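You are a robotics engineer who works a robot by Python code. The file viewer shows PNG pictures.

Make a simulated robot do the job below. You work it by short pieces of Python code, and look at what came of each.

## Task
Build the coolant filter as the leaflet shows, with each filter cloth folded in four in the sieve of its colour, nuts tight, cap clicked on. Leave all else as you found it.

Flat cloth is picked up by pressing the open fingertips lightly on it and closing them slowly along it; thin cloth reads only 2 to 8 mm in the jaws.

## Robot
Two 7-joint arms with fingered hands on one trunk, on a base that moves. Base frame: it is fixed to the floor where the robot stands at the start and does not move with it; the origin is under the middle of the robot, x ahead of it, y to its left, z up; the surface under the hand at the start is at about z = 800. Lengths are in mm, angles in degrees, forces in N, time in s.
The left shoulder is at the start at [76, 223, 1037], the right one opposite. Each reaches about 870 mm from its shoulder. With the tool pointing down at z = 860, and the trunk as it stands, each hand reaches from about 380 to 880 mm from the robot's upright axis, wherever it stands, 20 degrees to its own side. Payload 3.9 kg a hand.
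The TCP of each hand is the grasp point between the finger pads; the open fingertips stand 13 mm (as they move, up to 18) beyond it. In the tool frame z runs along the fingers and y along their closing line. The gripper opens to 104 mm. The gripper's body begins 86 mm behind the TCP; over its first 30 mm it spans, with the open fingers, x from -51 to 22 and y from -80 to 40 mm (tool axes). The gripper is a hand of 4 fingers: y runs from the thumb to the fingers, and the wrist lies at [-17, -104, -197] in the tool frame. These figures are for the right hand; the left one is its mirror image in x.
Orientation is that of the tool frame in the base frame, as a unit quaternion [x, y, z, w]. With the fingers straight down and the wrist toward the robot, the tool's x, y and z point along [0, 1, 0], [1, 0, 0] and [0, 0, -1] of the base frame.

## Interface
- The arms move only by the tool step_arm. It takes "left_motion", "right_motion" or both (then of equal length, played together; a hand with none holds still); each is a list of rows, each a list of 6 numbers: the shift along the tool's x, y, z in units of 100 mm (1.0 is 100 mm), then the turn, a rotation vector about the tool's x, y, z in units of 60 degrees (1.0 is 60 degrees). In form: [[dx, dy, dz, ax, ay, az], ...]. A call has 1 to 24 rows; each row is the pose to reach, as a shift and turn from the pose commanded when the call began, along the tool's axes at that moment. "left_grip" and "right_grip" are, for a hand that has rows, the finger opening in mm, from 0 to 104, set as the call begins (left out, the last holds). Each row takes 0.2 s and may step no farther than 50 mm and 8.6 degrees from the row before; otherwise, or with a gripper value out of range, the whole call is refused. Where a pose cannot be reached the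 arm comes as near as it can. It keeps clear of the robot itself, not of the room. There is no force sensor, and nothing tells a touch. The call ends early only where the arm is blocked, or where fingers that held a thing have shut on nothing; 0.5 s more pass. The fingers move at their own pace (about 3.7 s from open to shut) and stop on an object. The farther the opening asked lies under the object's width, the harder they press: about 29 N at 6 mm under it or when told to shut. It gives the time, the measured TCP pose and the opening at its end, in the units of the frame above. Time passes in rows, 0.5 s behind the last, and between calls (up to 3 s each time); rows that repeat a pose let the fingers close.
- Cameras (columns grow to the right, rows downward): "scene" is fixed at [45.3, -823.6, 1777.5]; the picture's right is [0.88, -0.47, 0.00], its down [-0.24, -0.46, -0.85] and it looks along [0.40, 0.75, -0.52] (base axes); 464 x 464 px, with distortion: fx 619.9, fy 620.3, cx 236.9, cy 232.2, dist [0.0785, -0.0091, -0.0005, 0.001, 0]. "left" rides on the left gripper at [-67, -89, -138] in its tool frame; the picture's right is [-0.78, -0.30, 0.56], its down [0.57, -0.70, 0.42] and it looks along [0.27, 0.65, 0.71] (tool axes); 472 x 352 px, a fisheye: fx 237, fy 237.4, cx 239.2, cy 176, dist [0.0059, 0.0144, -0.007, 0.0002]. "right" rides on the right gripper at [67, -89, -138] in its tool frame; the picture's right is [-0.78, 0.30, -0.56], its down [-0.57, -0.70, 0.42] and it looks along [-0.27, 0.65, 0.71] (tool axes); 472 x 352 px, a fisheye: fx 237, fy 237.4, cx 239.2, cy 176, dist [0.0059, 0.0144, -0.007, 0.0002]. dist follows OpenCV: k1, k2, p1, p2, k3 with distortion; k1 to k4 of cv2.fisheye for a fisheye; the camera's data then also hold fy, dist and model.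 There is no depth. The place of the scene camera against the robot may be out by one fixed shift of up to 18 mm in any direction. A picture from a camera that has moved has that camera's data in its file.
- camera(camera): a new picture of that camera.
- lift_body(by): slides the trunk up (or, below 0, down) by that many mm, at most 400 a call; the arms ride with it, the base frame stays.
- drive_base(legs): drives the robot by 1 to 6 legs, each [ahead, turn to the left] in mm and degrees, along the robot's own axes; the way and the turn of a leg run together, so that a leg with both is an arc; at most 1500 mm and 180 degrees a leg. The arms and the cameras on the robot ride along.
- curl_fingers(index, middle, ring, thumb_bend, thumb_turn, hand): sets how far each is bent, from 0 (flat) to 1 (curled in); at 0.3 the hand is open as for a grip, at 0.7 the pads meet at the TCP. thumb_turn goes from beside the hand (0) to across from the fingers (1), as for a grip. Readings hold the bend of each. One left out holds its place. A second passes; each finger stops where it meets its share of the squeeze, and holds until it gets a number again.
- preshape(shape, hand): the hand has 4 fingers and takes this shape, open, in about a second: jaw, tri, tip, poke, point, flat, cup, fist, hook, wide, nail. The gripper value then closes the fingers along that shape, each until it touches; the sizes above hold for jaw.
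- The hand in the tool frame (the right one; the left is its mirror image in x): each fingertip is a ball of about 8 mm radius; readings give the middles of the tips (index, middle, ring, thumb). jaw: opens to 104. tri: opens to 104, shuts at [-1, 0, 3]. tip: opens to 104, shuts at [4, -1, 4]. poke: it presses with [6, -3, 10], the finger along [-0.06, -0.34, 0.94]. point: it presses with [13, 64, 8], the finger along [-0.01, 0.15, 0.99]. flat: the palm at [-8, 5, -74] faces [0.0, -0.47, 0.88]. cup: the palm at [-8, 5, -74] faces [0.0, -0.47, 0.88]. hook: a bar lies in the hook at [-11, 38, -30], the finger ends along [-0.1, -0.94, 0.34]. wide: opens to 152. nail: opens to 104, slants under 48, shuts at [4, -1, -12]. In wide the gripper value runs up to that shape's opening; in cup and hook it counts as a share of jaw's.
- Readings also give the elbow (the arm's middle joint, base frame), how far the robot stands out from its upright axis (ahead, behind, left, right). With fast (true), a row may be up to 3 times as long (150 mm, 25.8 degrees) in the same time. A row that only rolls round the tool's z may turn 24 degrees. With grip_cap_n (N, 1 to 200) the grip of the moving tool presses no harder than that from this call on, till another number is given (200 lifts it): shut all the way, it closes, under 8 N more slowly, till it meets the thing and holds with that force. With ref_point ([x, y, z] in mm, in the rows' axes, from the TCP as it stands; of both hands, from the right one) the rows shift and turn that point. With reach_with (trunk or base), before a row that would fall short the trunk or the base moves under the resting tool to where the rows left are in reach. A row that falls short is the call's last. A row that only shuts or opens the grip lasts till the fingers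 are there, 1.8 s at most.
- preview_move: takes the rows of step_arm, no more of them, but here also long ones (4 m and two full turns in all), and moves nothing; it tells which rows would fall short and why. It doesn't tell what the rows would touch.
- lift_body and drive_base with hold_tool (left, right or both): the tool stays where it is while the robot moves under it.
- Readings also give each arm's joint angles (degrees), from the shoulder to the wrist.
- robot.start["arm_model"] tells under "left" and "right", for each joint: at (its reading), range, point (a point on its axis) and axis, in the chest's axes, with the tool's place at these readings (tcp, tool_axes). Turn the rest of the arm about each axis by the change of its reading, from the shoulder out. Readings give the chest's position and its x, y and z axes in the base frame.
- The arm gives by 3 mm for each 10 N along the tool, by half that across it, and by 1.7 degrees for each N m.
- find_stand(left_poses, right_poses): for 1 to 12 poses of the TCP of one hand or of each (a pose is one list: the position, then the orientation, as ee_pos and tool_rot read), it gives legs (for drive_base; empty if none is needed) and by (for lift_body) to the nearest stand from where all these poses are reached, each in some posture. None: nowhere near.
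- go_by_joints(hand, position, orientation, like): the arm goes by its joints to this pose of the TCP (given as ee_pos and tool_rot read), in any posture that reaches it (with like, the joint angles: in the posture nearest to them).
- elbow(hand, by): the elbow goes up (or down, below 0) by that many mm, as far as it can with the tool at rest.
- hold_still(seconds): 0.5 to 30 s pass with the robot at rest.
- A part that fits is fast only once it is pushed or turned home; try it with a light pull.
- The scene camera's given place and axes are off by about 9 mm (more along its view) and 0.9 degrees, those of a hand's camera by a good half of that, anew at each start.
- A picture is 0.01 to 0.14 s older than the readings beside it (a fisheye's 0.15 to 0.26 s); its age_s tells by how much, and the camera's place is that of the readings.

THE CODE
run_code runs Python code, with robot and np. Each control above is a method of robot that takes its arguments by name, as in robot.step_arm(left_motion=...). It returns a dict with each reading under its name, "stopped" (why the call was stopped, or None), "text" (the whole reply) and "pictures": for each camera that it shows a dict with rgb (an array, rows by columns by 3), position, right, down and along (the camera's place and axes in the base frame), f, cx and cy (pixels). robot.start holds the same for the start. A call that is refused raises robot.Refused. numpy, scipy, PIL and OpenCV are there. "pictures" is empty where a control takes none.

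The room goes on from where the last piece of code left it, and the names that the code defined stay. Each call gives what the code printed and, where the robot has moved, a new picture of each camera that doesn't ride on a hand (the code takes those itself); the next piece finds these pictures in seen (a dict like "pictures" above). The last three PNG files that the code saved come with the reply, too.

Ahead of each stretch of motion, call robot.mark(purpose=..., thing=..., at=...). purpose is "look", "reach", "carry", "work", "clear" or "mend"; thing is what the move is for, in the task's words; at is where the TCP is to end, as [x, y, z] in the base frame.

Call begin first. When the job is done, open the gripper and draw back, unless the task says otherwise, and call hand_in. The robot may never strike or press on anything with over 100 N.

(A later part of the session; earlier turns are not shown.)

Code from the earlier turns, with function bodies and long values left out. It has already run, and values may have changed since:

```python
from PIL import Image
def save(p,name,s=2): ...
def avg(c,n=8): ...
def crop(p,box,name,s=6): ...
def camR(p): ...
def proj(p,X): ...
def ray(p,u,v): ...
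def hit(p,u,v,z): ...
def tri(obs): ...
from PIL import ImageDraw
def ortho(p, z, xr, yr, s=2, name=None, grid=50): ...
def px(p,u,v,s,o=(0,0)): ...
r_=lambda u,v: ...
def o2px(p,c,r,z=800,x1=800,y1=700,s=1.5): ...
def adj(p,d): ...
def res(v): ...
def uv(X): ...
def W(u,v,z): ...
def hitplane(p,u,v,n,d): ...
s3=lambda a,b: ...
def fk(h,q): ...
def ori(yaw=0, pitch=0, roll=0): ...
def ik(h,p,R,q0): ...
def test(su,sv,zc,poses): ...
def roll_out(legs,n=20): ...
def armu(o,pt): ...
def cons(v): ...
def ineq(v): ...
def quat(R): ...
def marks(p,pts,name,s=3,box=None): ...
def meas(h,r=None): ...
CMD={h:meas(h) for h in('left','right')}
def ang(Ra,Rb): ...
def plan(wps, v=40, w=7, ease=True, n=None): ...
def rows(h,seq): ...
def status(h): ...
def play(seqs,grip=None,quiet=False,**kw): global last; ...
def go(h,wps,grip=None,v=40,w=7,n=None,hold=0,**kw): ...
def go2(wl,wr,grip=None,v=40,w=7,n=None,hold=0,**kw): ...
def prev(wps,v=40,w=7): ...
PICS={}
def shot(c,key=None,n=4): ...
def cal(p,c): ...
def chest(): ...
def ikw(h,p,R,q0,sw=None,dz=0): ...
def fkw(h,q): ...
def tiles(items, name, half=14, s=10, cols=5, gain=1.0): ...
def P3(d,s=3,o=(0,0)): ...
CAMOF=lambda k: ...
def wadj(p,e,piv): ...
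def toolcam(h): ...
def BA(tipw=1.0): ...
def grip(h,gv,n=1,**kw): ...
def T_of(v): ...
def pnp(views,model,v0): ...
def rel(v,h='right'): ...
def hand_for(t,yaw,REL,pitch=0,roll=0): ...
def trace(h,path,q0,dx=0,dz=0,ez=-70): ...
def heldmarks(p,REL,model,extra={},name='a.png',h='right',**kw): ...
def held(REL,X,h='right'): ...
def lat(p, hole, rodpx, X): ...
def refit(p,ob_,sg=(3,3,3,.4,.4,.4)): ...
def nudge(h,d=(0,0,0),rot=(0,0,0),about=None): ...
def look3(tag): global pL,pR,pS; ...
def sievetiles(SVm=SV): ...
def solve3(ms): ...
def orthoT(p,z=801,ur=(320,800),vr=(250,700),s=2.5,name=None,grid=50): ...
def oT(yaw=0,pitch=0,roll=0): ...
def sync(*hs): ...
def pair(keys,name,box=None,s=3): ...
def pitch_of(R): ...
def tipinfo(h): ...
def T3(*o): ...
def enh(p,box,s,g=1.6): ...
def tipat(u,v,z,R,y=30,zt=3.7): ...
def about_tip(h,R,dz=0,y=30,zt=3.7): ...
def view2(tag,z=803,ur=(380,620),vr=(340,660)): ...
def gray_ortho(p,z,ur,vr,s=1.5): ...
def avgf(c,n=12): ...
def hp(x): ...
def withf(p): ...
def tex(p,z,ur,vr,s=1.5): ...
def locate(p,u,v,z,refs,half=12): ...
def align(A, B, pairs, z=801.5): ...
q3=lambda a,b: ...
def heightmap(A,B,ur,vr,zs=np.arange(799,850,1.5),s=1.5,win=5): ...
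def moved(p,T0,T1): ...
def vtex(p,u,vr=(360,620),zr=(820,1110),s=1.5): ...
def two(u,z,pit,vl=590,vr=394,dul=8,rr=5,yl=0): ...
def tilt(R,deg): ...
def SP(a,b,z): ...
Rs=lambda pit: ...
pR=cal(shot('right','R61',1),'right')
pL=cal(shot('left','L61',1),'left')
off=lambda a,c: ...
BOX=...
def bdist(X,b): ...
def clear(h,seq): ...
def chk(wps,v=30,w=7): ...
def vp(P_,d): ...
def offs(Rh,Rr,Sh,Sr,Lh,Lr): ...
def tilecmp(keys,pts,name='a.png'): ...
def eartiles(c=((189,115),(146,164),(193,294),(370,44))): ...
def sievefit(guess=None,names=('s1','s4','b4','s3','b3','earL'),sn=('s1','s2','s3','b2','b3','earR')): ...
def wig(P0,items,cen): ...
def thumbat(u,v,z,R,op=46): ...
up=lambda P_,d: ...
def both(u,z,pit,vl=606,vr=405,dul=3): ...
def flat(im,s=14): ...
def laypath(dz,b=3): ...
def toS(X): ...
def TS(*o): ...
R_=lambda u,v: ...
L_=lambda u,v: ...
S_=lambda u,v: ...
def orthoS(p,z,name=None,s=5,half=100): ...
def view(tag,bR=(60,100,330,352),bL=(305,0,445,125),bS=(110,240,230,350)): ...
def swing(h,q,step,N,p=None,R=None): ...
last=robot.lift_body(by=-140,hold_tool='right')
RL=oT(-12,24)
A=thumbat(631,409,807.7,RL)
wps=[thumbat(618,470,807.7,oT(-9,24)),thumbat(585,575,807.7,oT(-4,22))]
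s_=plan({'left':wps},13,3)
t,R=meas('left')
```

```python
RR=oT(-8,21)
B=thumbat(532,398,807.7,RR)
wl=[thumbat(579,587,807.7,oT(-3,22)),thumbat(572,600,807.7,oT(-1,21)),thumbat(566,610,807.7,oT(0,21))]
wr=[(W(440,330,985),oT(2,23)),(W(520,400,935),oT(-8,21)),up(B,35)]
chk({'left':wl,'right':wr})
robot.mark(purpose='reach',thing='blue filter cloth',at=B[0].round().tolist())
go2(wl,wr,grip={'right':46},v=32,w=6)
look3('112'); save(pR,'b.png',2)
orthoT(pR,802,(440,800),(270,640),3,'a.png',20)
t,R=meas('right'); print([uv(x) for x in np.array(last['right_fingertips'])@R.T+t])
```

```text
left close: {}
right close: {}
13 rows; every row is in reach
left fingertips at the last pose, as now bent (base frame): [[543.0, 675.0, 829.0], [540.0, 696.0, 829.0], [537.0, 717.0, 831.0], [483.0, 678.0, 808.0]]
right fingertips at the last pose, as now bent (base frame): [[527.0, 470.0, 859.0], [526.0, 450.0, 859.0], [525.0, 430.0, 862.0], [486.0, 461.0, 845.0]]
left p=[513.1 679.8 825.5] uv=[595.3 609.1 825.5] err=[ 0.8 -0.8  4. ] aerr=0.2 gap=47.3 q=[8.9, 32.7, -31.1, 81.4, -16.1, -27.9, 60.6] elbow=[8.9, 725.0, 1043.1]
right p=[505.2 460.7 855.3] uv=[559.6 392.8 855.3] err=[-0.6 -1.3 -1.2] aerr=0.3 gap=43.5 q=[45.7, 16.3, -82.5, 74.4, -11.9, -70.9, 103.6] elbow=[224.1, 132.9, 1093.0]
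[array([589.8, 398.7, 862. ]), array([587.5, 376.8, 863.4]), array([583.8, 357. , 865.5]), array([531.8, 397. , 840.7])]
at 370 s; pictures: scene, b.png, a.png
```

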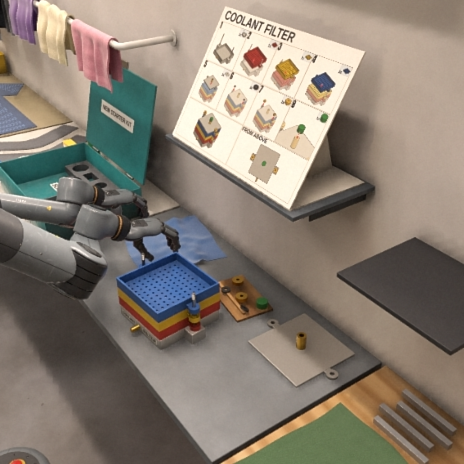

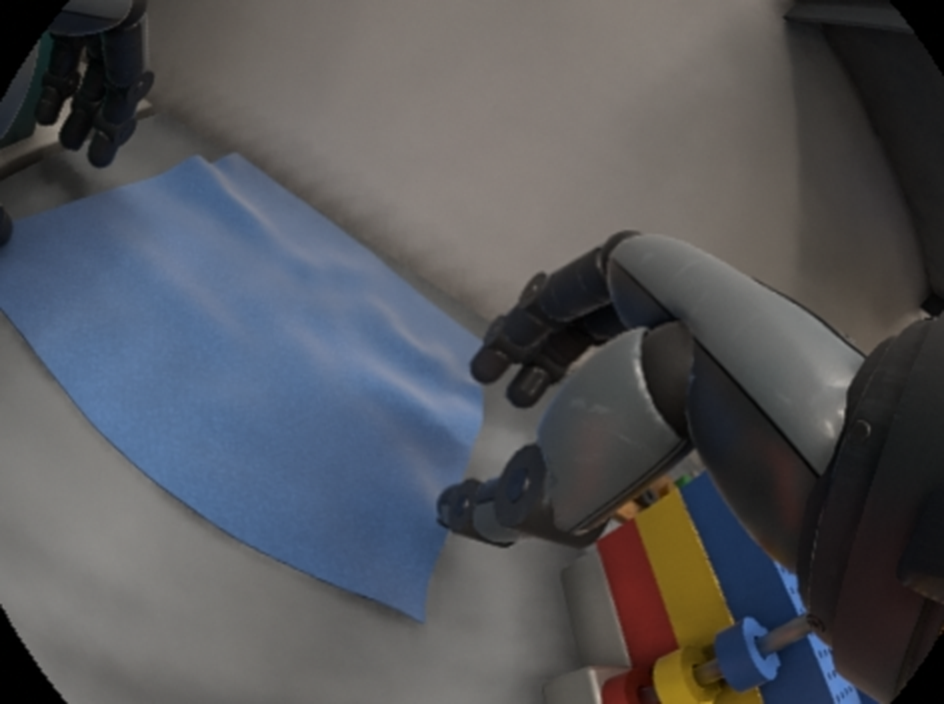

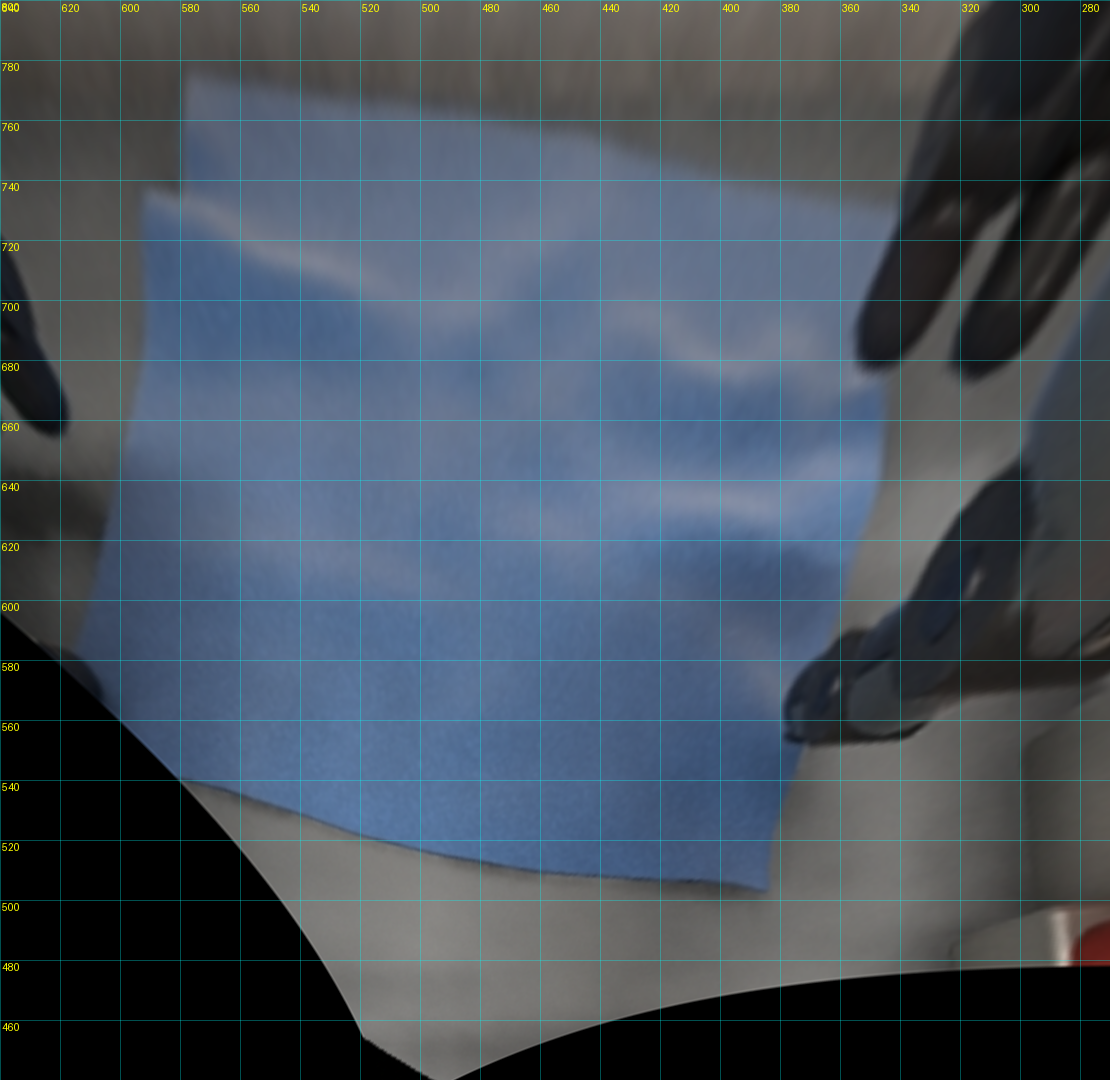

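```python
B=thumbat(520,396,807.7,RR)
go('right',[up(B,10),up(B,3),B],v=9,w=3,hold=1)
wl=[thumbat(495,613,807.7,oT(0,21)),thumbat(422,614,807.7,oT(0,20))]
wr=[thumbat(471,394,807.7,oT(-4,21)),thumbat(420,393,807.7,oT(0,20))]
s_=plan({'left':wl,'right':wr},13,3); print(clear('left',s_['left']),clear('right',s_['right']))
robot.mark(purpose='work',thing='blue filter cloth',at=wr[-1][0].round().tolist())
play(s_)
look3('113'); save(pR,'b.png',2); save(pL,'c.png',2)
orthoT(pR,802,(380,720),(330,680),3,'a.png',20)
for h in('left','right'):
    t,R=meas(h); print([uv(x) for x in np.array(last[h+'_fingertips'])@R.T+t])
```

```text
right p=[492.5 457.7 823.5] uv=[546.7 391.4 823.5] err=[-1.6 -0.8  2. ] aerr=0.3 gap=43.2 q=[43.2, 14.6, -84.2, 70.4, -15.0, -68.8, 106.9] elbow=[212.9, 137.0, 1082.1]
{('flange', 'teal'): 16} {}
left p=[369.7 665.5 825.2] uv=[451.3 613.1 825.2] err=[ 0.5 -0.8  4.2] aerr=0.3 gap=46.6 q=[-17.1, 36.1, -26.1, 104.9, -27.3, -29.2, 63.6] elbow=[-126.1, 727.9, 1051.9]
right p=[395.5 446.7 824.1] uv=[449.1 392.8 824.1] err=[ 0.2 -0.2  3.1] aerr=0.4 gap=45.9 q=[37.4, 24.0, -89.9, 90.4, -21.5, -74.0, 106.0] elbow=[193.8, 82.1, 1073.1]
[array([481.4, 603.8, 831.9]), array([482.4, 625. , 832.2]), array([481.1, 645.5, 834.3]), array([423.4, 612.8, 811.2])]
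[array([478.2, 402.9, 830.3]), array([479. , 380.9, 831.7]), array([478.1, 360.7, 833.8]), array([420.7, 393.1, 810.3])]
at 375 s; pictures: scene, b.png, c.png, a.png
```

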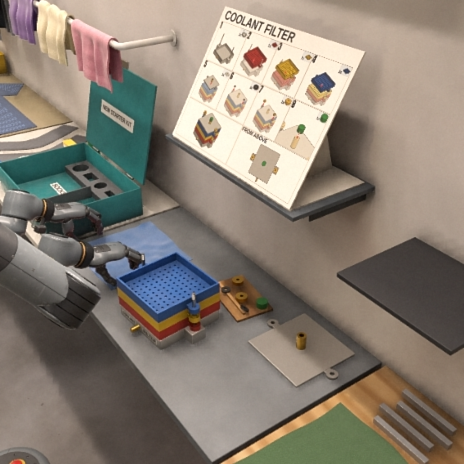

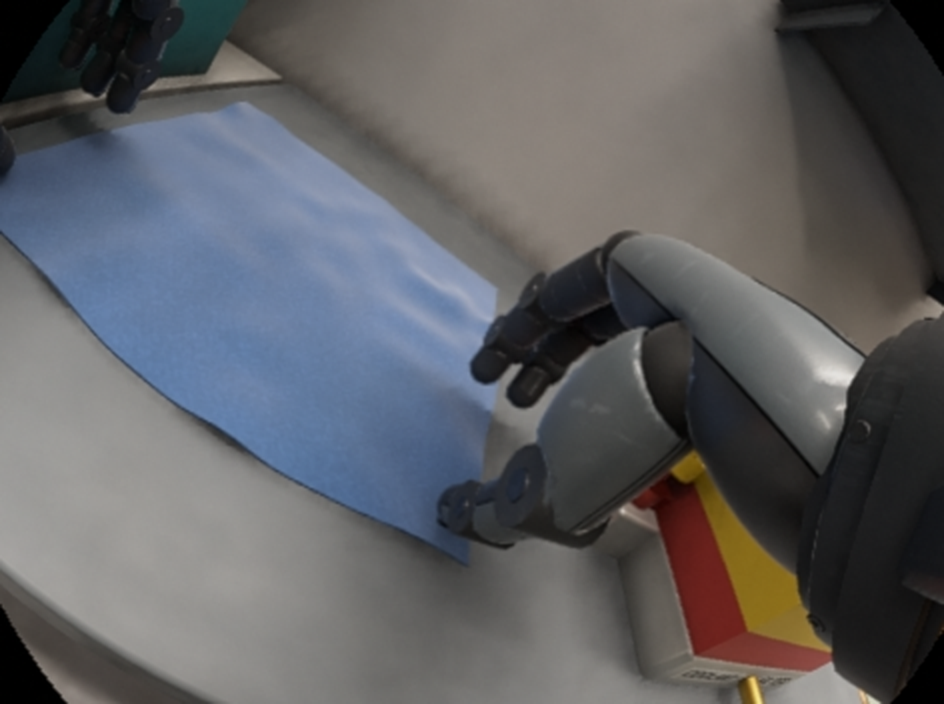

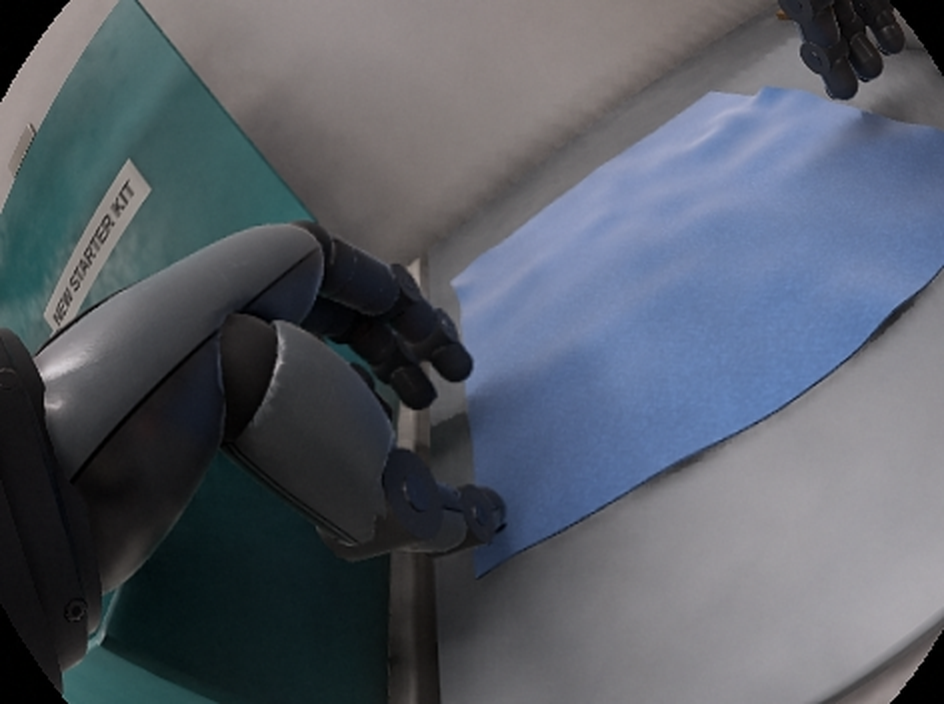

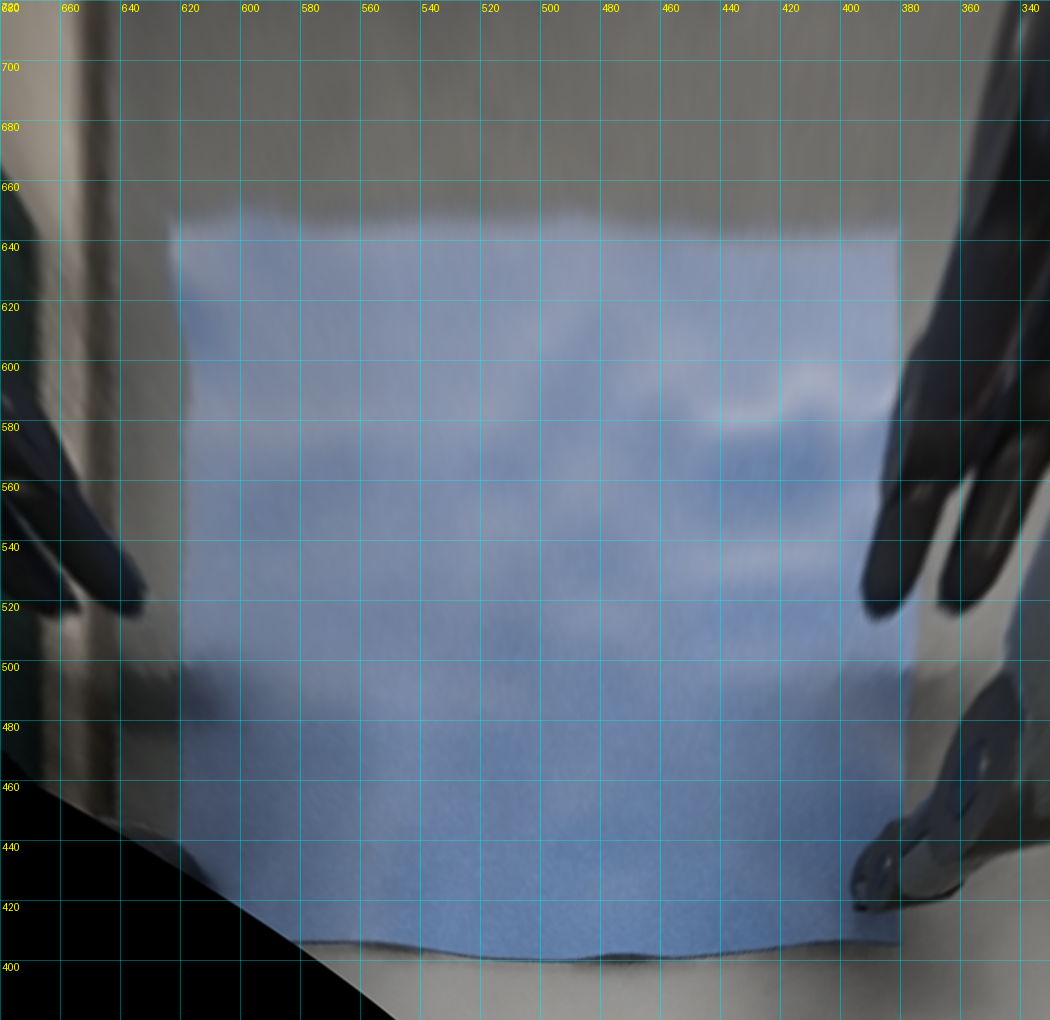

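```python
ks=[k for k in PICS if k.startswith('R') and k[1:].isdigit() and 74<=int(k[1:])<=90]
for k in ks: print(k,uv(PICS[k]['tcp'][0]),pitch_of(PICS[k]['tcp'][1]), np.round(PICS[k]['tips'][:,1],0))
def sheet(keys,name,cols=4):
    ims=[Image.fromarray(PICS[k]['rgb']) for k in keys]; w,h=max(i.width for i in ims),max(i.height for i in ims)
    out=Image.new('RGB',(w*cols,h*((len(ims)+cols-1)//cols)))
    for j,(k,i) in enumerate(zip(keys,ims)):
        out.paste(i,((j%cols)*w,(j//cols)*h)); ImageDraw.Draw(out).text(((j%cols)*w+5,(j//cols)*h+5),k,fill=(255,0,0))
    out.save(name)
sheet(ks[:16],'a.png')
orthoT(pL,802,(380,720),(330,680),3,'b.png',20)
```

```text
R74 [394.8 197.8 944.7] [17.95 20.93 -3.56] [ 7.  4.  2. -9.]
R75 [394.8 197.9 908.6] [17.79 20.85 -3.59] [  7.   4.   2. -10.]
R76 [394.2 197.8 922.7] [17.93 20.57 -4.06] [ 21.  22.  21. -22.]
R77 [646.7 506.4 865.4] [ 7.91 19.96 -0.12] [ 31.  30.  31. -32.]
R78 [573.7 475.4 823.5] [ 8.02 20.    0.19] [ 31.  30.  31. -32.]
R79 [506.6 401.3 823.1] [ 2.32 19.96  0.12] [ 31.  30.  31. -32.]
R80 [506.9 401.1 824. ] [ 1.88 19.88  0.29] [ 31.  30.  31. -32.]
R81 [450.9 394.8 823.9] [ 1.79 20.03  0.29] [ 31.  30.  31. -32.]
R82 [536.5 406.1 819.2] [0.24 0.74 0.19] [ 31.  30.  31. -32.]
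R83 [533.9 406.4 813.9] [0.24 0.74 0.19] [  1.   4.   0. -12.]
R84 [467.2 406.6 948.9] [ 0.1  -7.55  0.08] [  1.   4.   0. -12.]
R85 [438.3 405.3 829.7] [ 0.01 30.14 -0.04] [-0.  4.  0. -9.]
R86 [415.5 405.1 908.1] [ 0.09 12.39  0.34] [ 23.  22.  23. -24.]
R87 [482.7 511.4 822.3] [96.03  0.9  -0.22] [ 34.  35.  35. -36.]
R88 [486.1 511.8 974.3] [95.91  0.44 -0.17] [  2.   5.   1. -14.]
R89 [364.6 195.6 975.3] [  5.34 -25.83  -0.1 ] [  1.   5.   1. -13.]
R90 [525.7 210.9 898.2] [  5.77 -31.82  -0.08] [  1.   5.   1. -14.]
at 375 s; pictures: a.png, b.png
```

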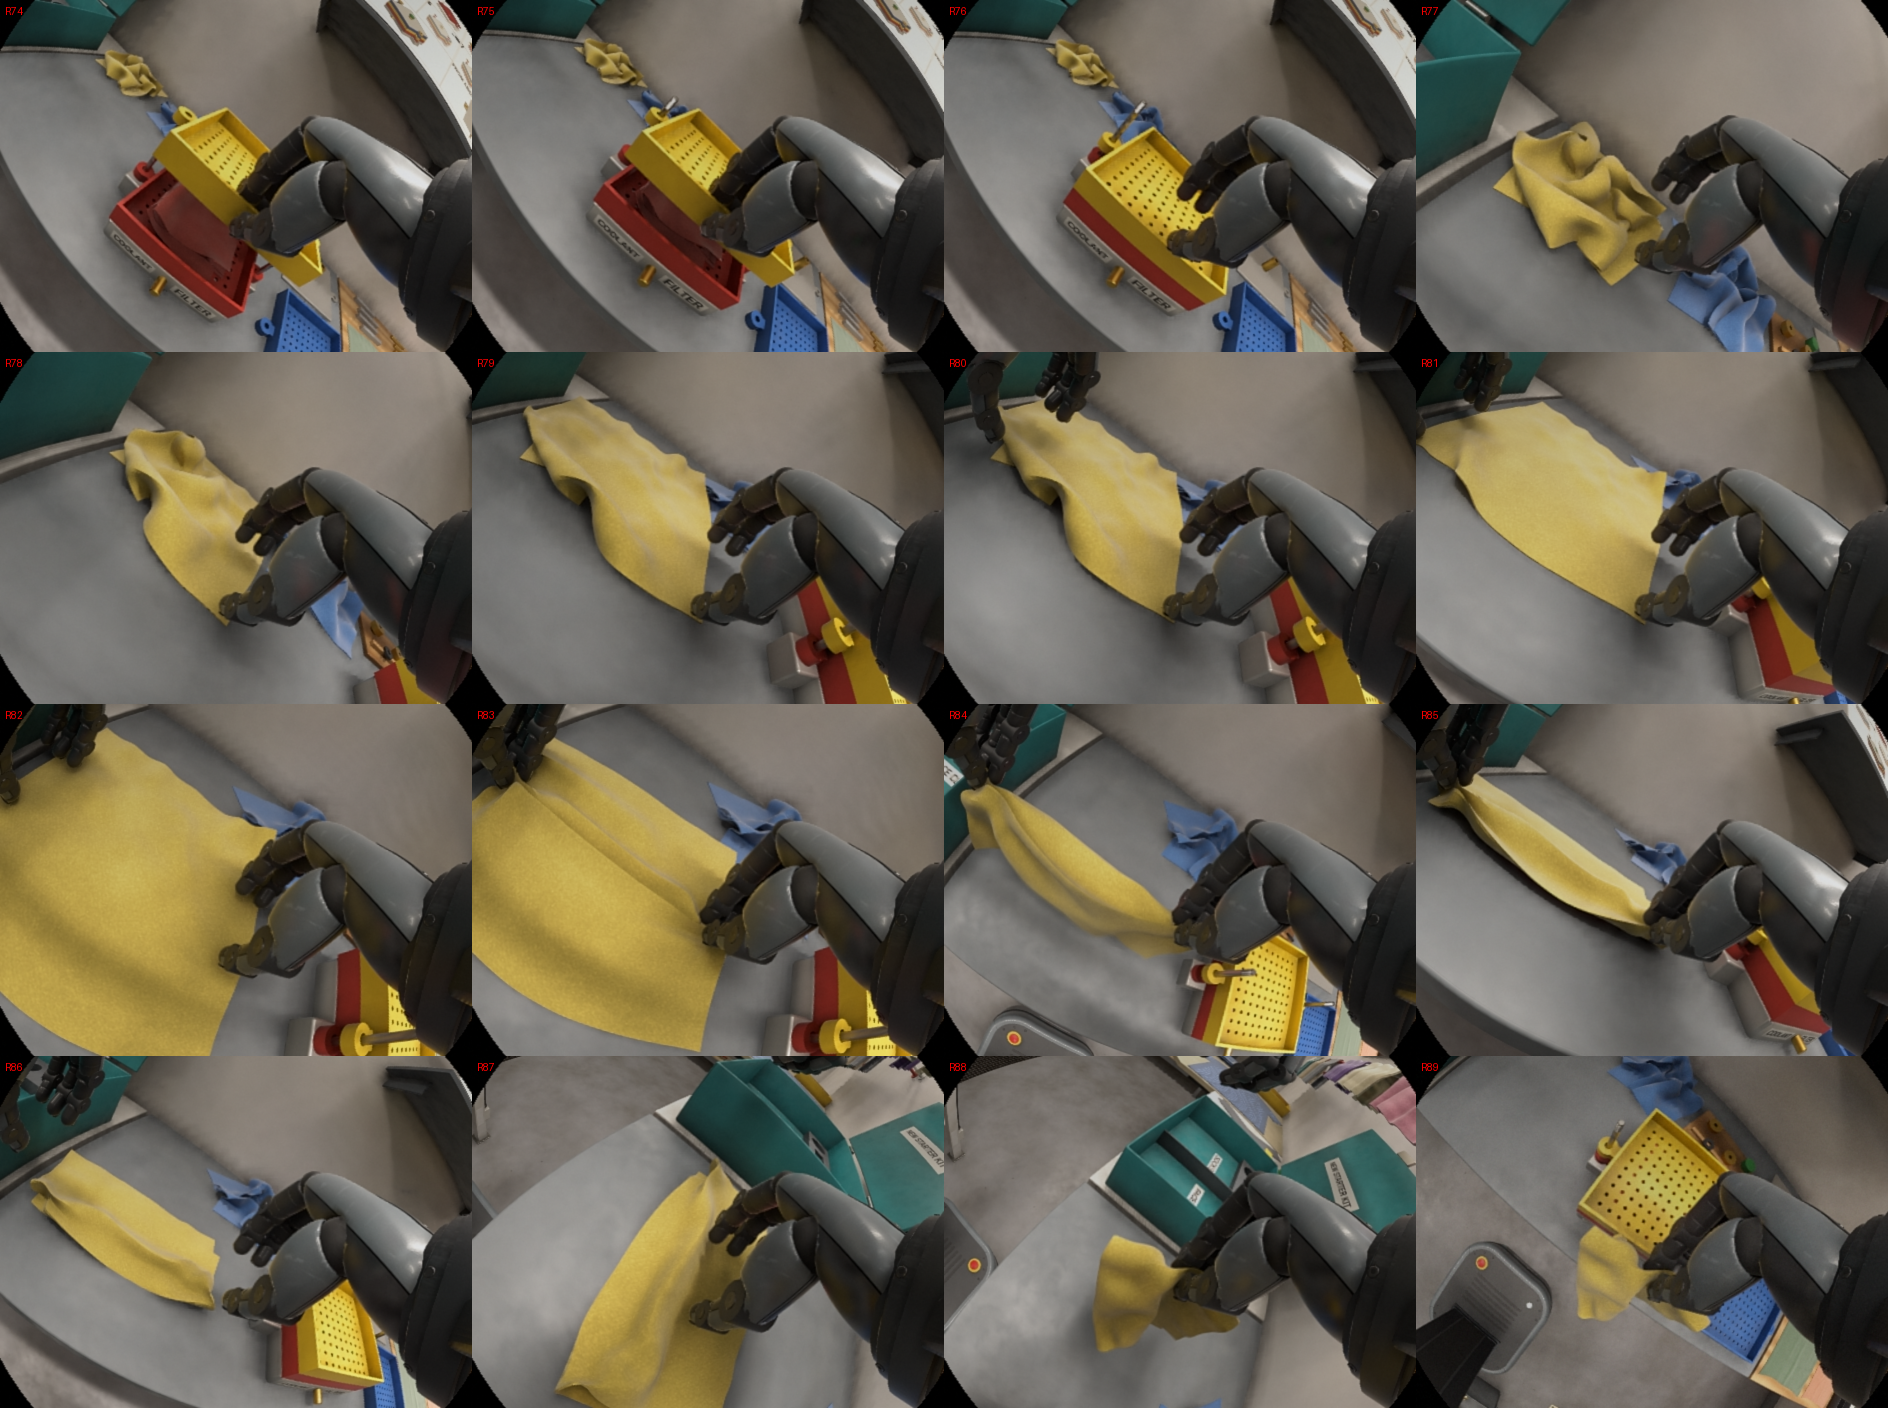

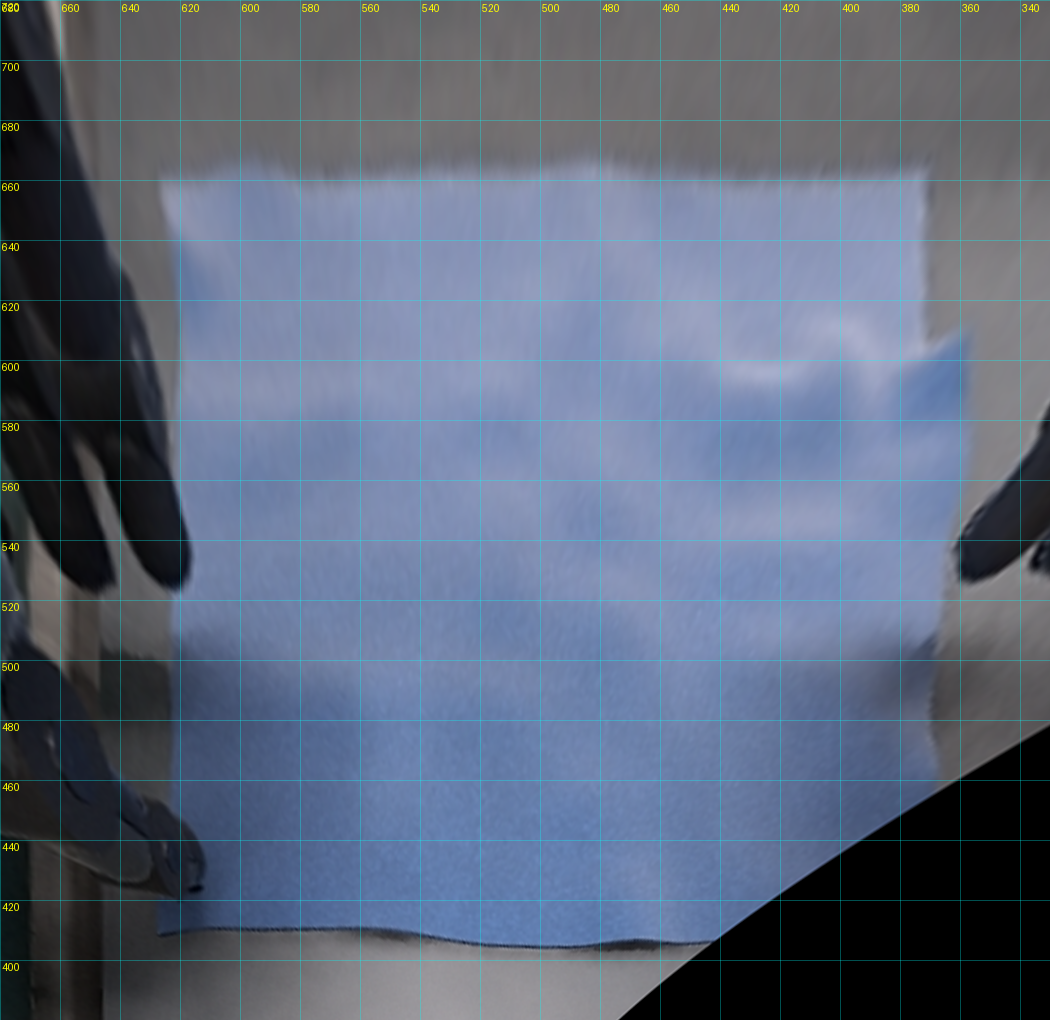

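```python
orthoT(cal(PICS['R82'],'right'),802,(380,720),(330,680),2.5,'a.png',20)
orthoT(cal(PICS['R83'],'right'),802,(380,720),(330,680),2.5,'b.png',20)
orthoT(cal(PICS['R86'],'right'),803,(380,720),(330,680),2.5,'c.png',20)
print(uv(PICS['L82']['tcp'][0]),uv(PICS['L83']['tcp'][0]),uv(PICS['L85']['tcp'][0]),PICS['L83']['tips'])
```

```text
[541.4 609.3 819.1] [537.7 607.9 813.3] [440.5 606.1 830.7] [[ -7.4   3.6   3.7]
 [ 11.1   0.6   4.4]
 [ 28.9   0.3   0.4]
 [ -0.4 -10.3   3.3]]
at 375 s; pictures: a.png, b.png, c.png
```

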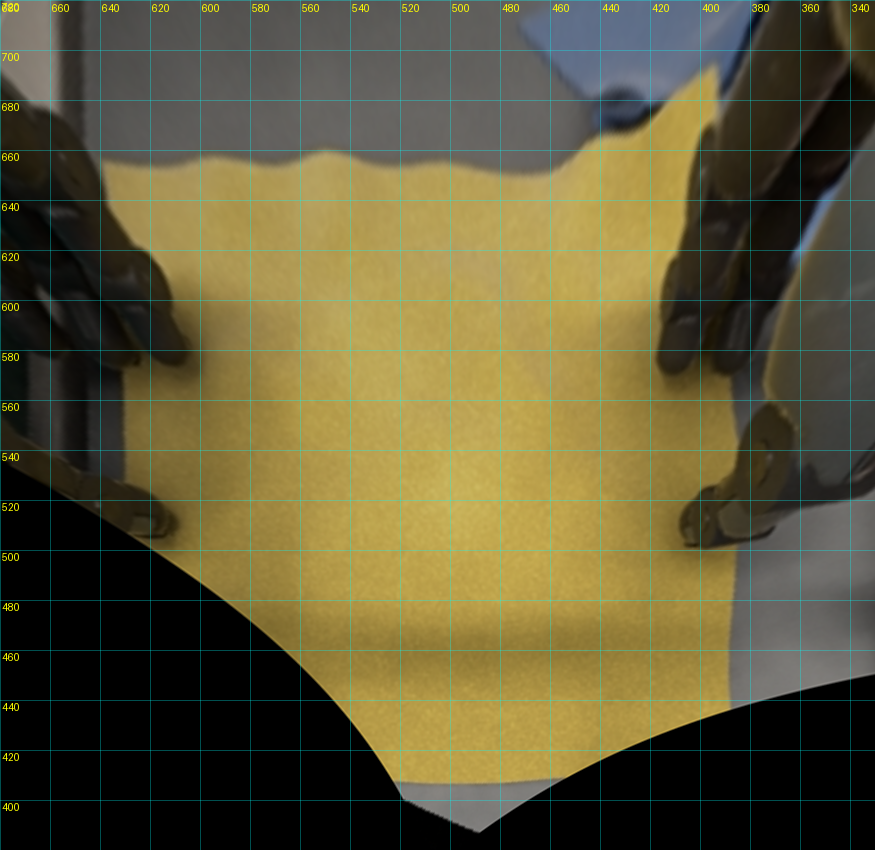

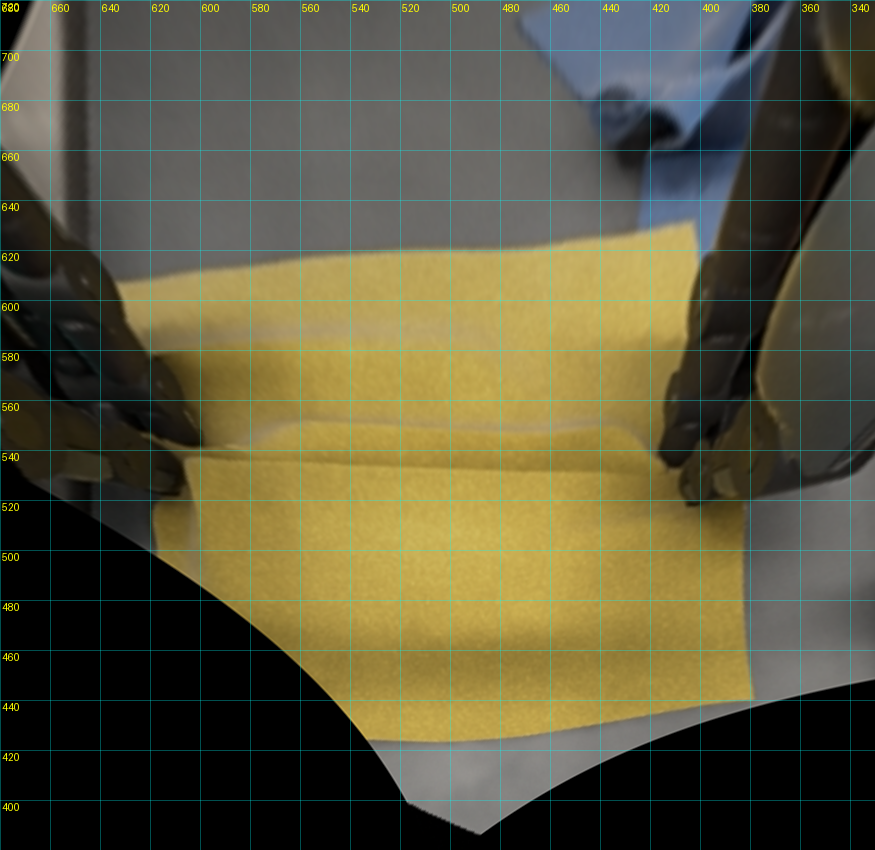

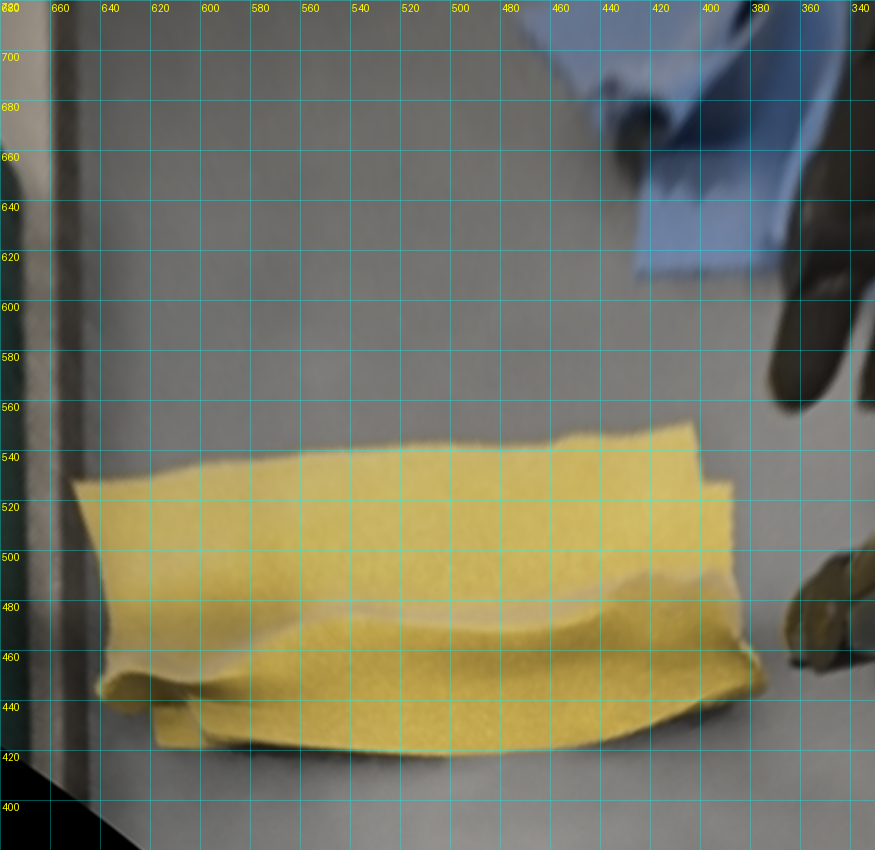

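```python
VL,VR=602,397
Pl,Pr=both(530.5,809,0.5,VL,VR,4)
wl=[up(CMD['left'],12),(W(500,607,842),oT(0,8)),up(Pl,20),up(Pl,11)]
wr=[up(CMD['right'],12),(W(497,396,842),oT(0,8)),up(Pr,20),up(Pr,11)]
chk({'left':wl,'right':wr},v=20,w=5)
robot.mark(purpose='reach',thing='blue filter cloth',at=Pr[0].round().tolist())
s_=plan({'left':wl,'right':wr},18,4)
# thumbs come off the cloth first, then the fingers narrow on the way
play({h:s_[h][:2] for h in s_},quiet=True)
play({h:s_[h][2:] for h in s_},{'left':32,'right':32})
look3('114')
orthoT(pR,802,(380,720),(330,680),2.5,'a.png',20)
orthoT(pL,802,(380,720),(330,680),2.5,'b.png',20)
for h in('left','right'):
    t,R=meas(h); print([uv(x) for x in np.array(last[h+'_fingertips'])@R.T+t])
```

```text
left close: {}
right close: {}
7 rows; every row is in reach
left fingertips at the last pose, as now bent (base frame): [[485.0, 659.0, 816.0], [482.0, 680.0, 816.0], [480.0, 701.0, 819.0], [422.0, 661.0, 817.0]]
right fingertips at the last pose, as now bent (base frame): [[504.0, 474.0, 815.0], [508.0, 453.0, 815.0], [510.0, 432.0, 818.0], [444.0, 456.0, 815.0]]
left p=[452.6 665.1 820.2] uv=[533.4 602.2 820.2] err=[-1.1  0.1  0.2] aerr=0.4 gap=32.0 q=[12.2, 43.6, -38.6, 95.5, 14.1, -50.4, 49.6] elbow=[15.9, 767.9, 1076.9]
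right p=[475.2 460.3 819.5] uv=[529.8 396.2 819.5] err=[-0.6 -0.9 -0.5] aerr=0.3 gap=30.9 q=[47.0, 18.5, -79.4, 77.2, 11.7, -63.9, 86.0] elbow=[231.8, 124.0, 1102.2]
[array([556.6, 594.2, 815.7]), array([556.6, 614. , 816.8]), array([557.2, 634.8, 819. ]), array([510. , 601.6, 816.9])]
[array([554. , 404.5, 815.6]), array([554. , 384.3, 816.2]), array([553.7, 363.9, 818.6]), array([504.7, 395.7, 816.5])]
at 377 s; pictures: scene, a.png, b.png
```

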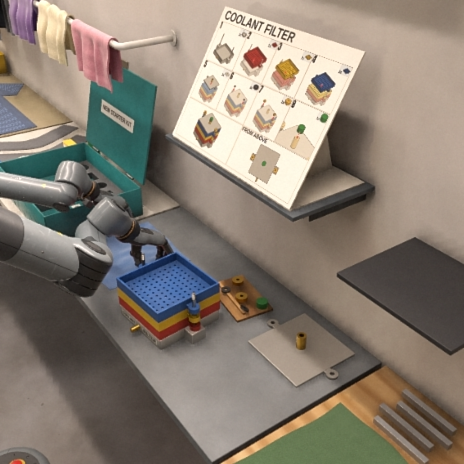

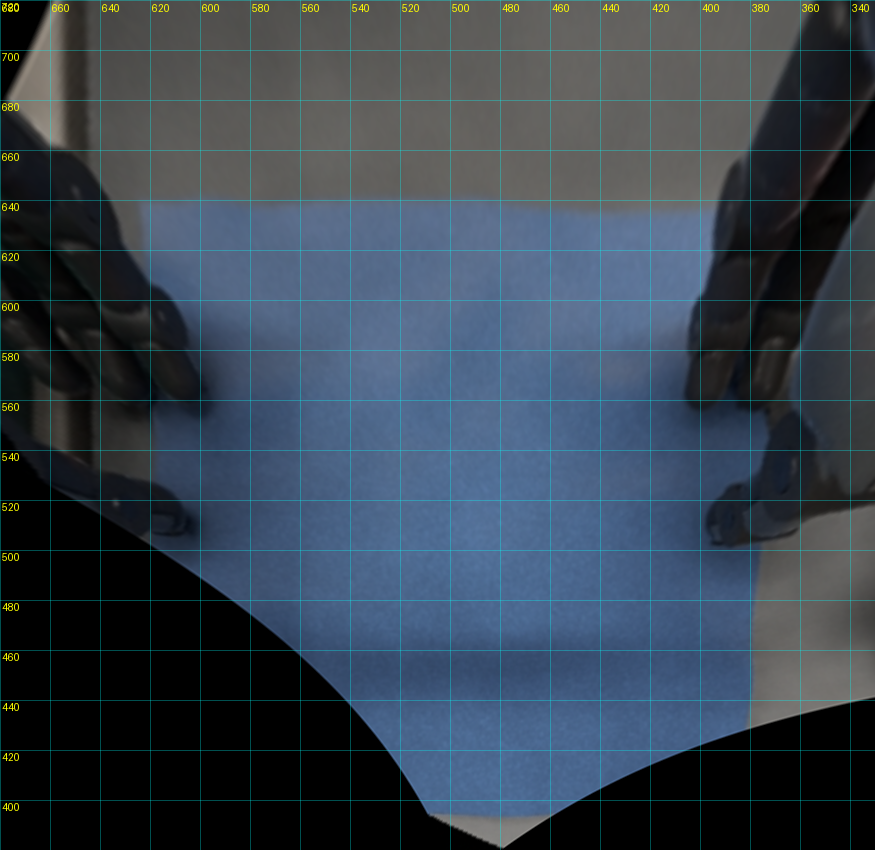

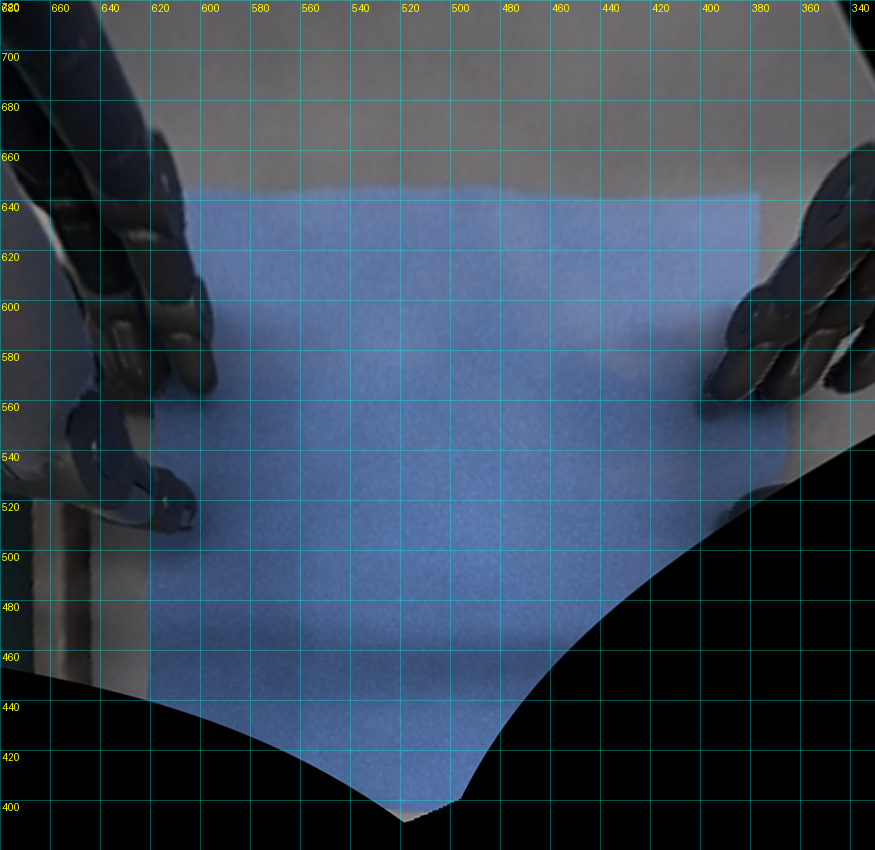

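```python
VL,VR=599,396.5
Pl,Pr=both(524,809.5,0.5,VL,VR,3)
go2([up(Pl,5),Pl],[up(Pr,5),Pr],v=5,w=3)
for h in('left','right'): tipinfo(h)
robot.mark(purpose='work',thing='blue filter cloth',at=Pr[0].round().tolist())
grip(['left','right'],0,9)
for h in('left','right'): tipinfo(h)
look3('115')
pair(['L115','R115'],'c.png',s=2)
orthoT(pR,802,(380,720),(330,680),2.5,'a.png',20)
orthoT(pL,802,(380,720),(330,680),2.5,'b.png',20)
```

```text
left p=[446.  660.9 813.6] uv=[526.4 598.9 813.6] err=[-0.6 -0.2  4.1] aerr=0.3 gap=32.3 q=[11.3, 43.0, -39.0, 95.3, 12.5, -50.0, 50.1] elbow=[12.0, 765.0, 1074.1]
right p=[468.7 459.6 813. ] uv=[523.3 396.3 813. ] err=[-0.7 -0.3  3.5] aerr=0.3 gap=30.9 q=[46.1, 18.2, -79.8, 76.9, 10.7, -63.6, 86.6] elbow=[227.9, 124.0, 1099.0]
left pitch [ 0.24  0.56 -0.12] tips y [ 23.1  23.   23.9 -23.5] tip z [809.  809.7 812.5 810.3]
right pitch [-0.17  0.64 -0.2 ] tips y [ 24.1  24.1  23.9 -23.2] tip z [809.1 809.7 812.1 809.8]
left p=[446.1 660.3 814.3] uv=[526.4 598.3 814.3] err=[-0.5 -0.8  4.8] aerr=0.3 gap=0.0 q=[11.3, 43.0, -38.9, 95.5, 12.5, -50.1, 50.2] elbow=[13.1, 765.0, 1073.0]
right p=[468.4 459.8 813.4] uv=[523.  396.6 813.4] err=[-1.  -0.1  3.9] aerr=0.4 gap=0.0 q=[46.0, 18.3, -79.8, 77.1, 10.4, -63.6, 86.7] elbow=[227.9, 123.9, 1097.8]
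left pitch [ 0.24  0.56 -0.12] tips y [ 5.1  1.7 -0.4 -8.4] tip z [810.8 808.8 814.8 811. ]
right pitch [-0.08  0.8  -0.21] tips y [ 2.5  2.4 -0.3 -9.5] tip z [808.8 808.7 813.5 810.2]
at 382 s; pictures: scene, c.png, a.png, b.png
```

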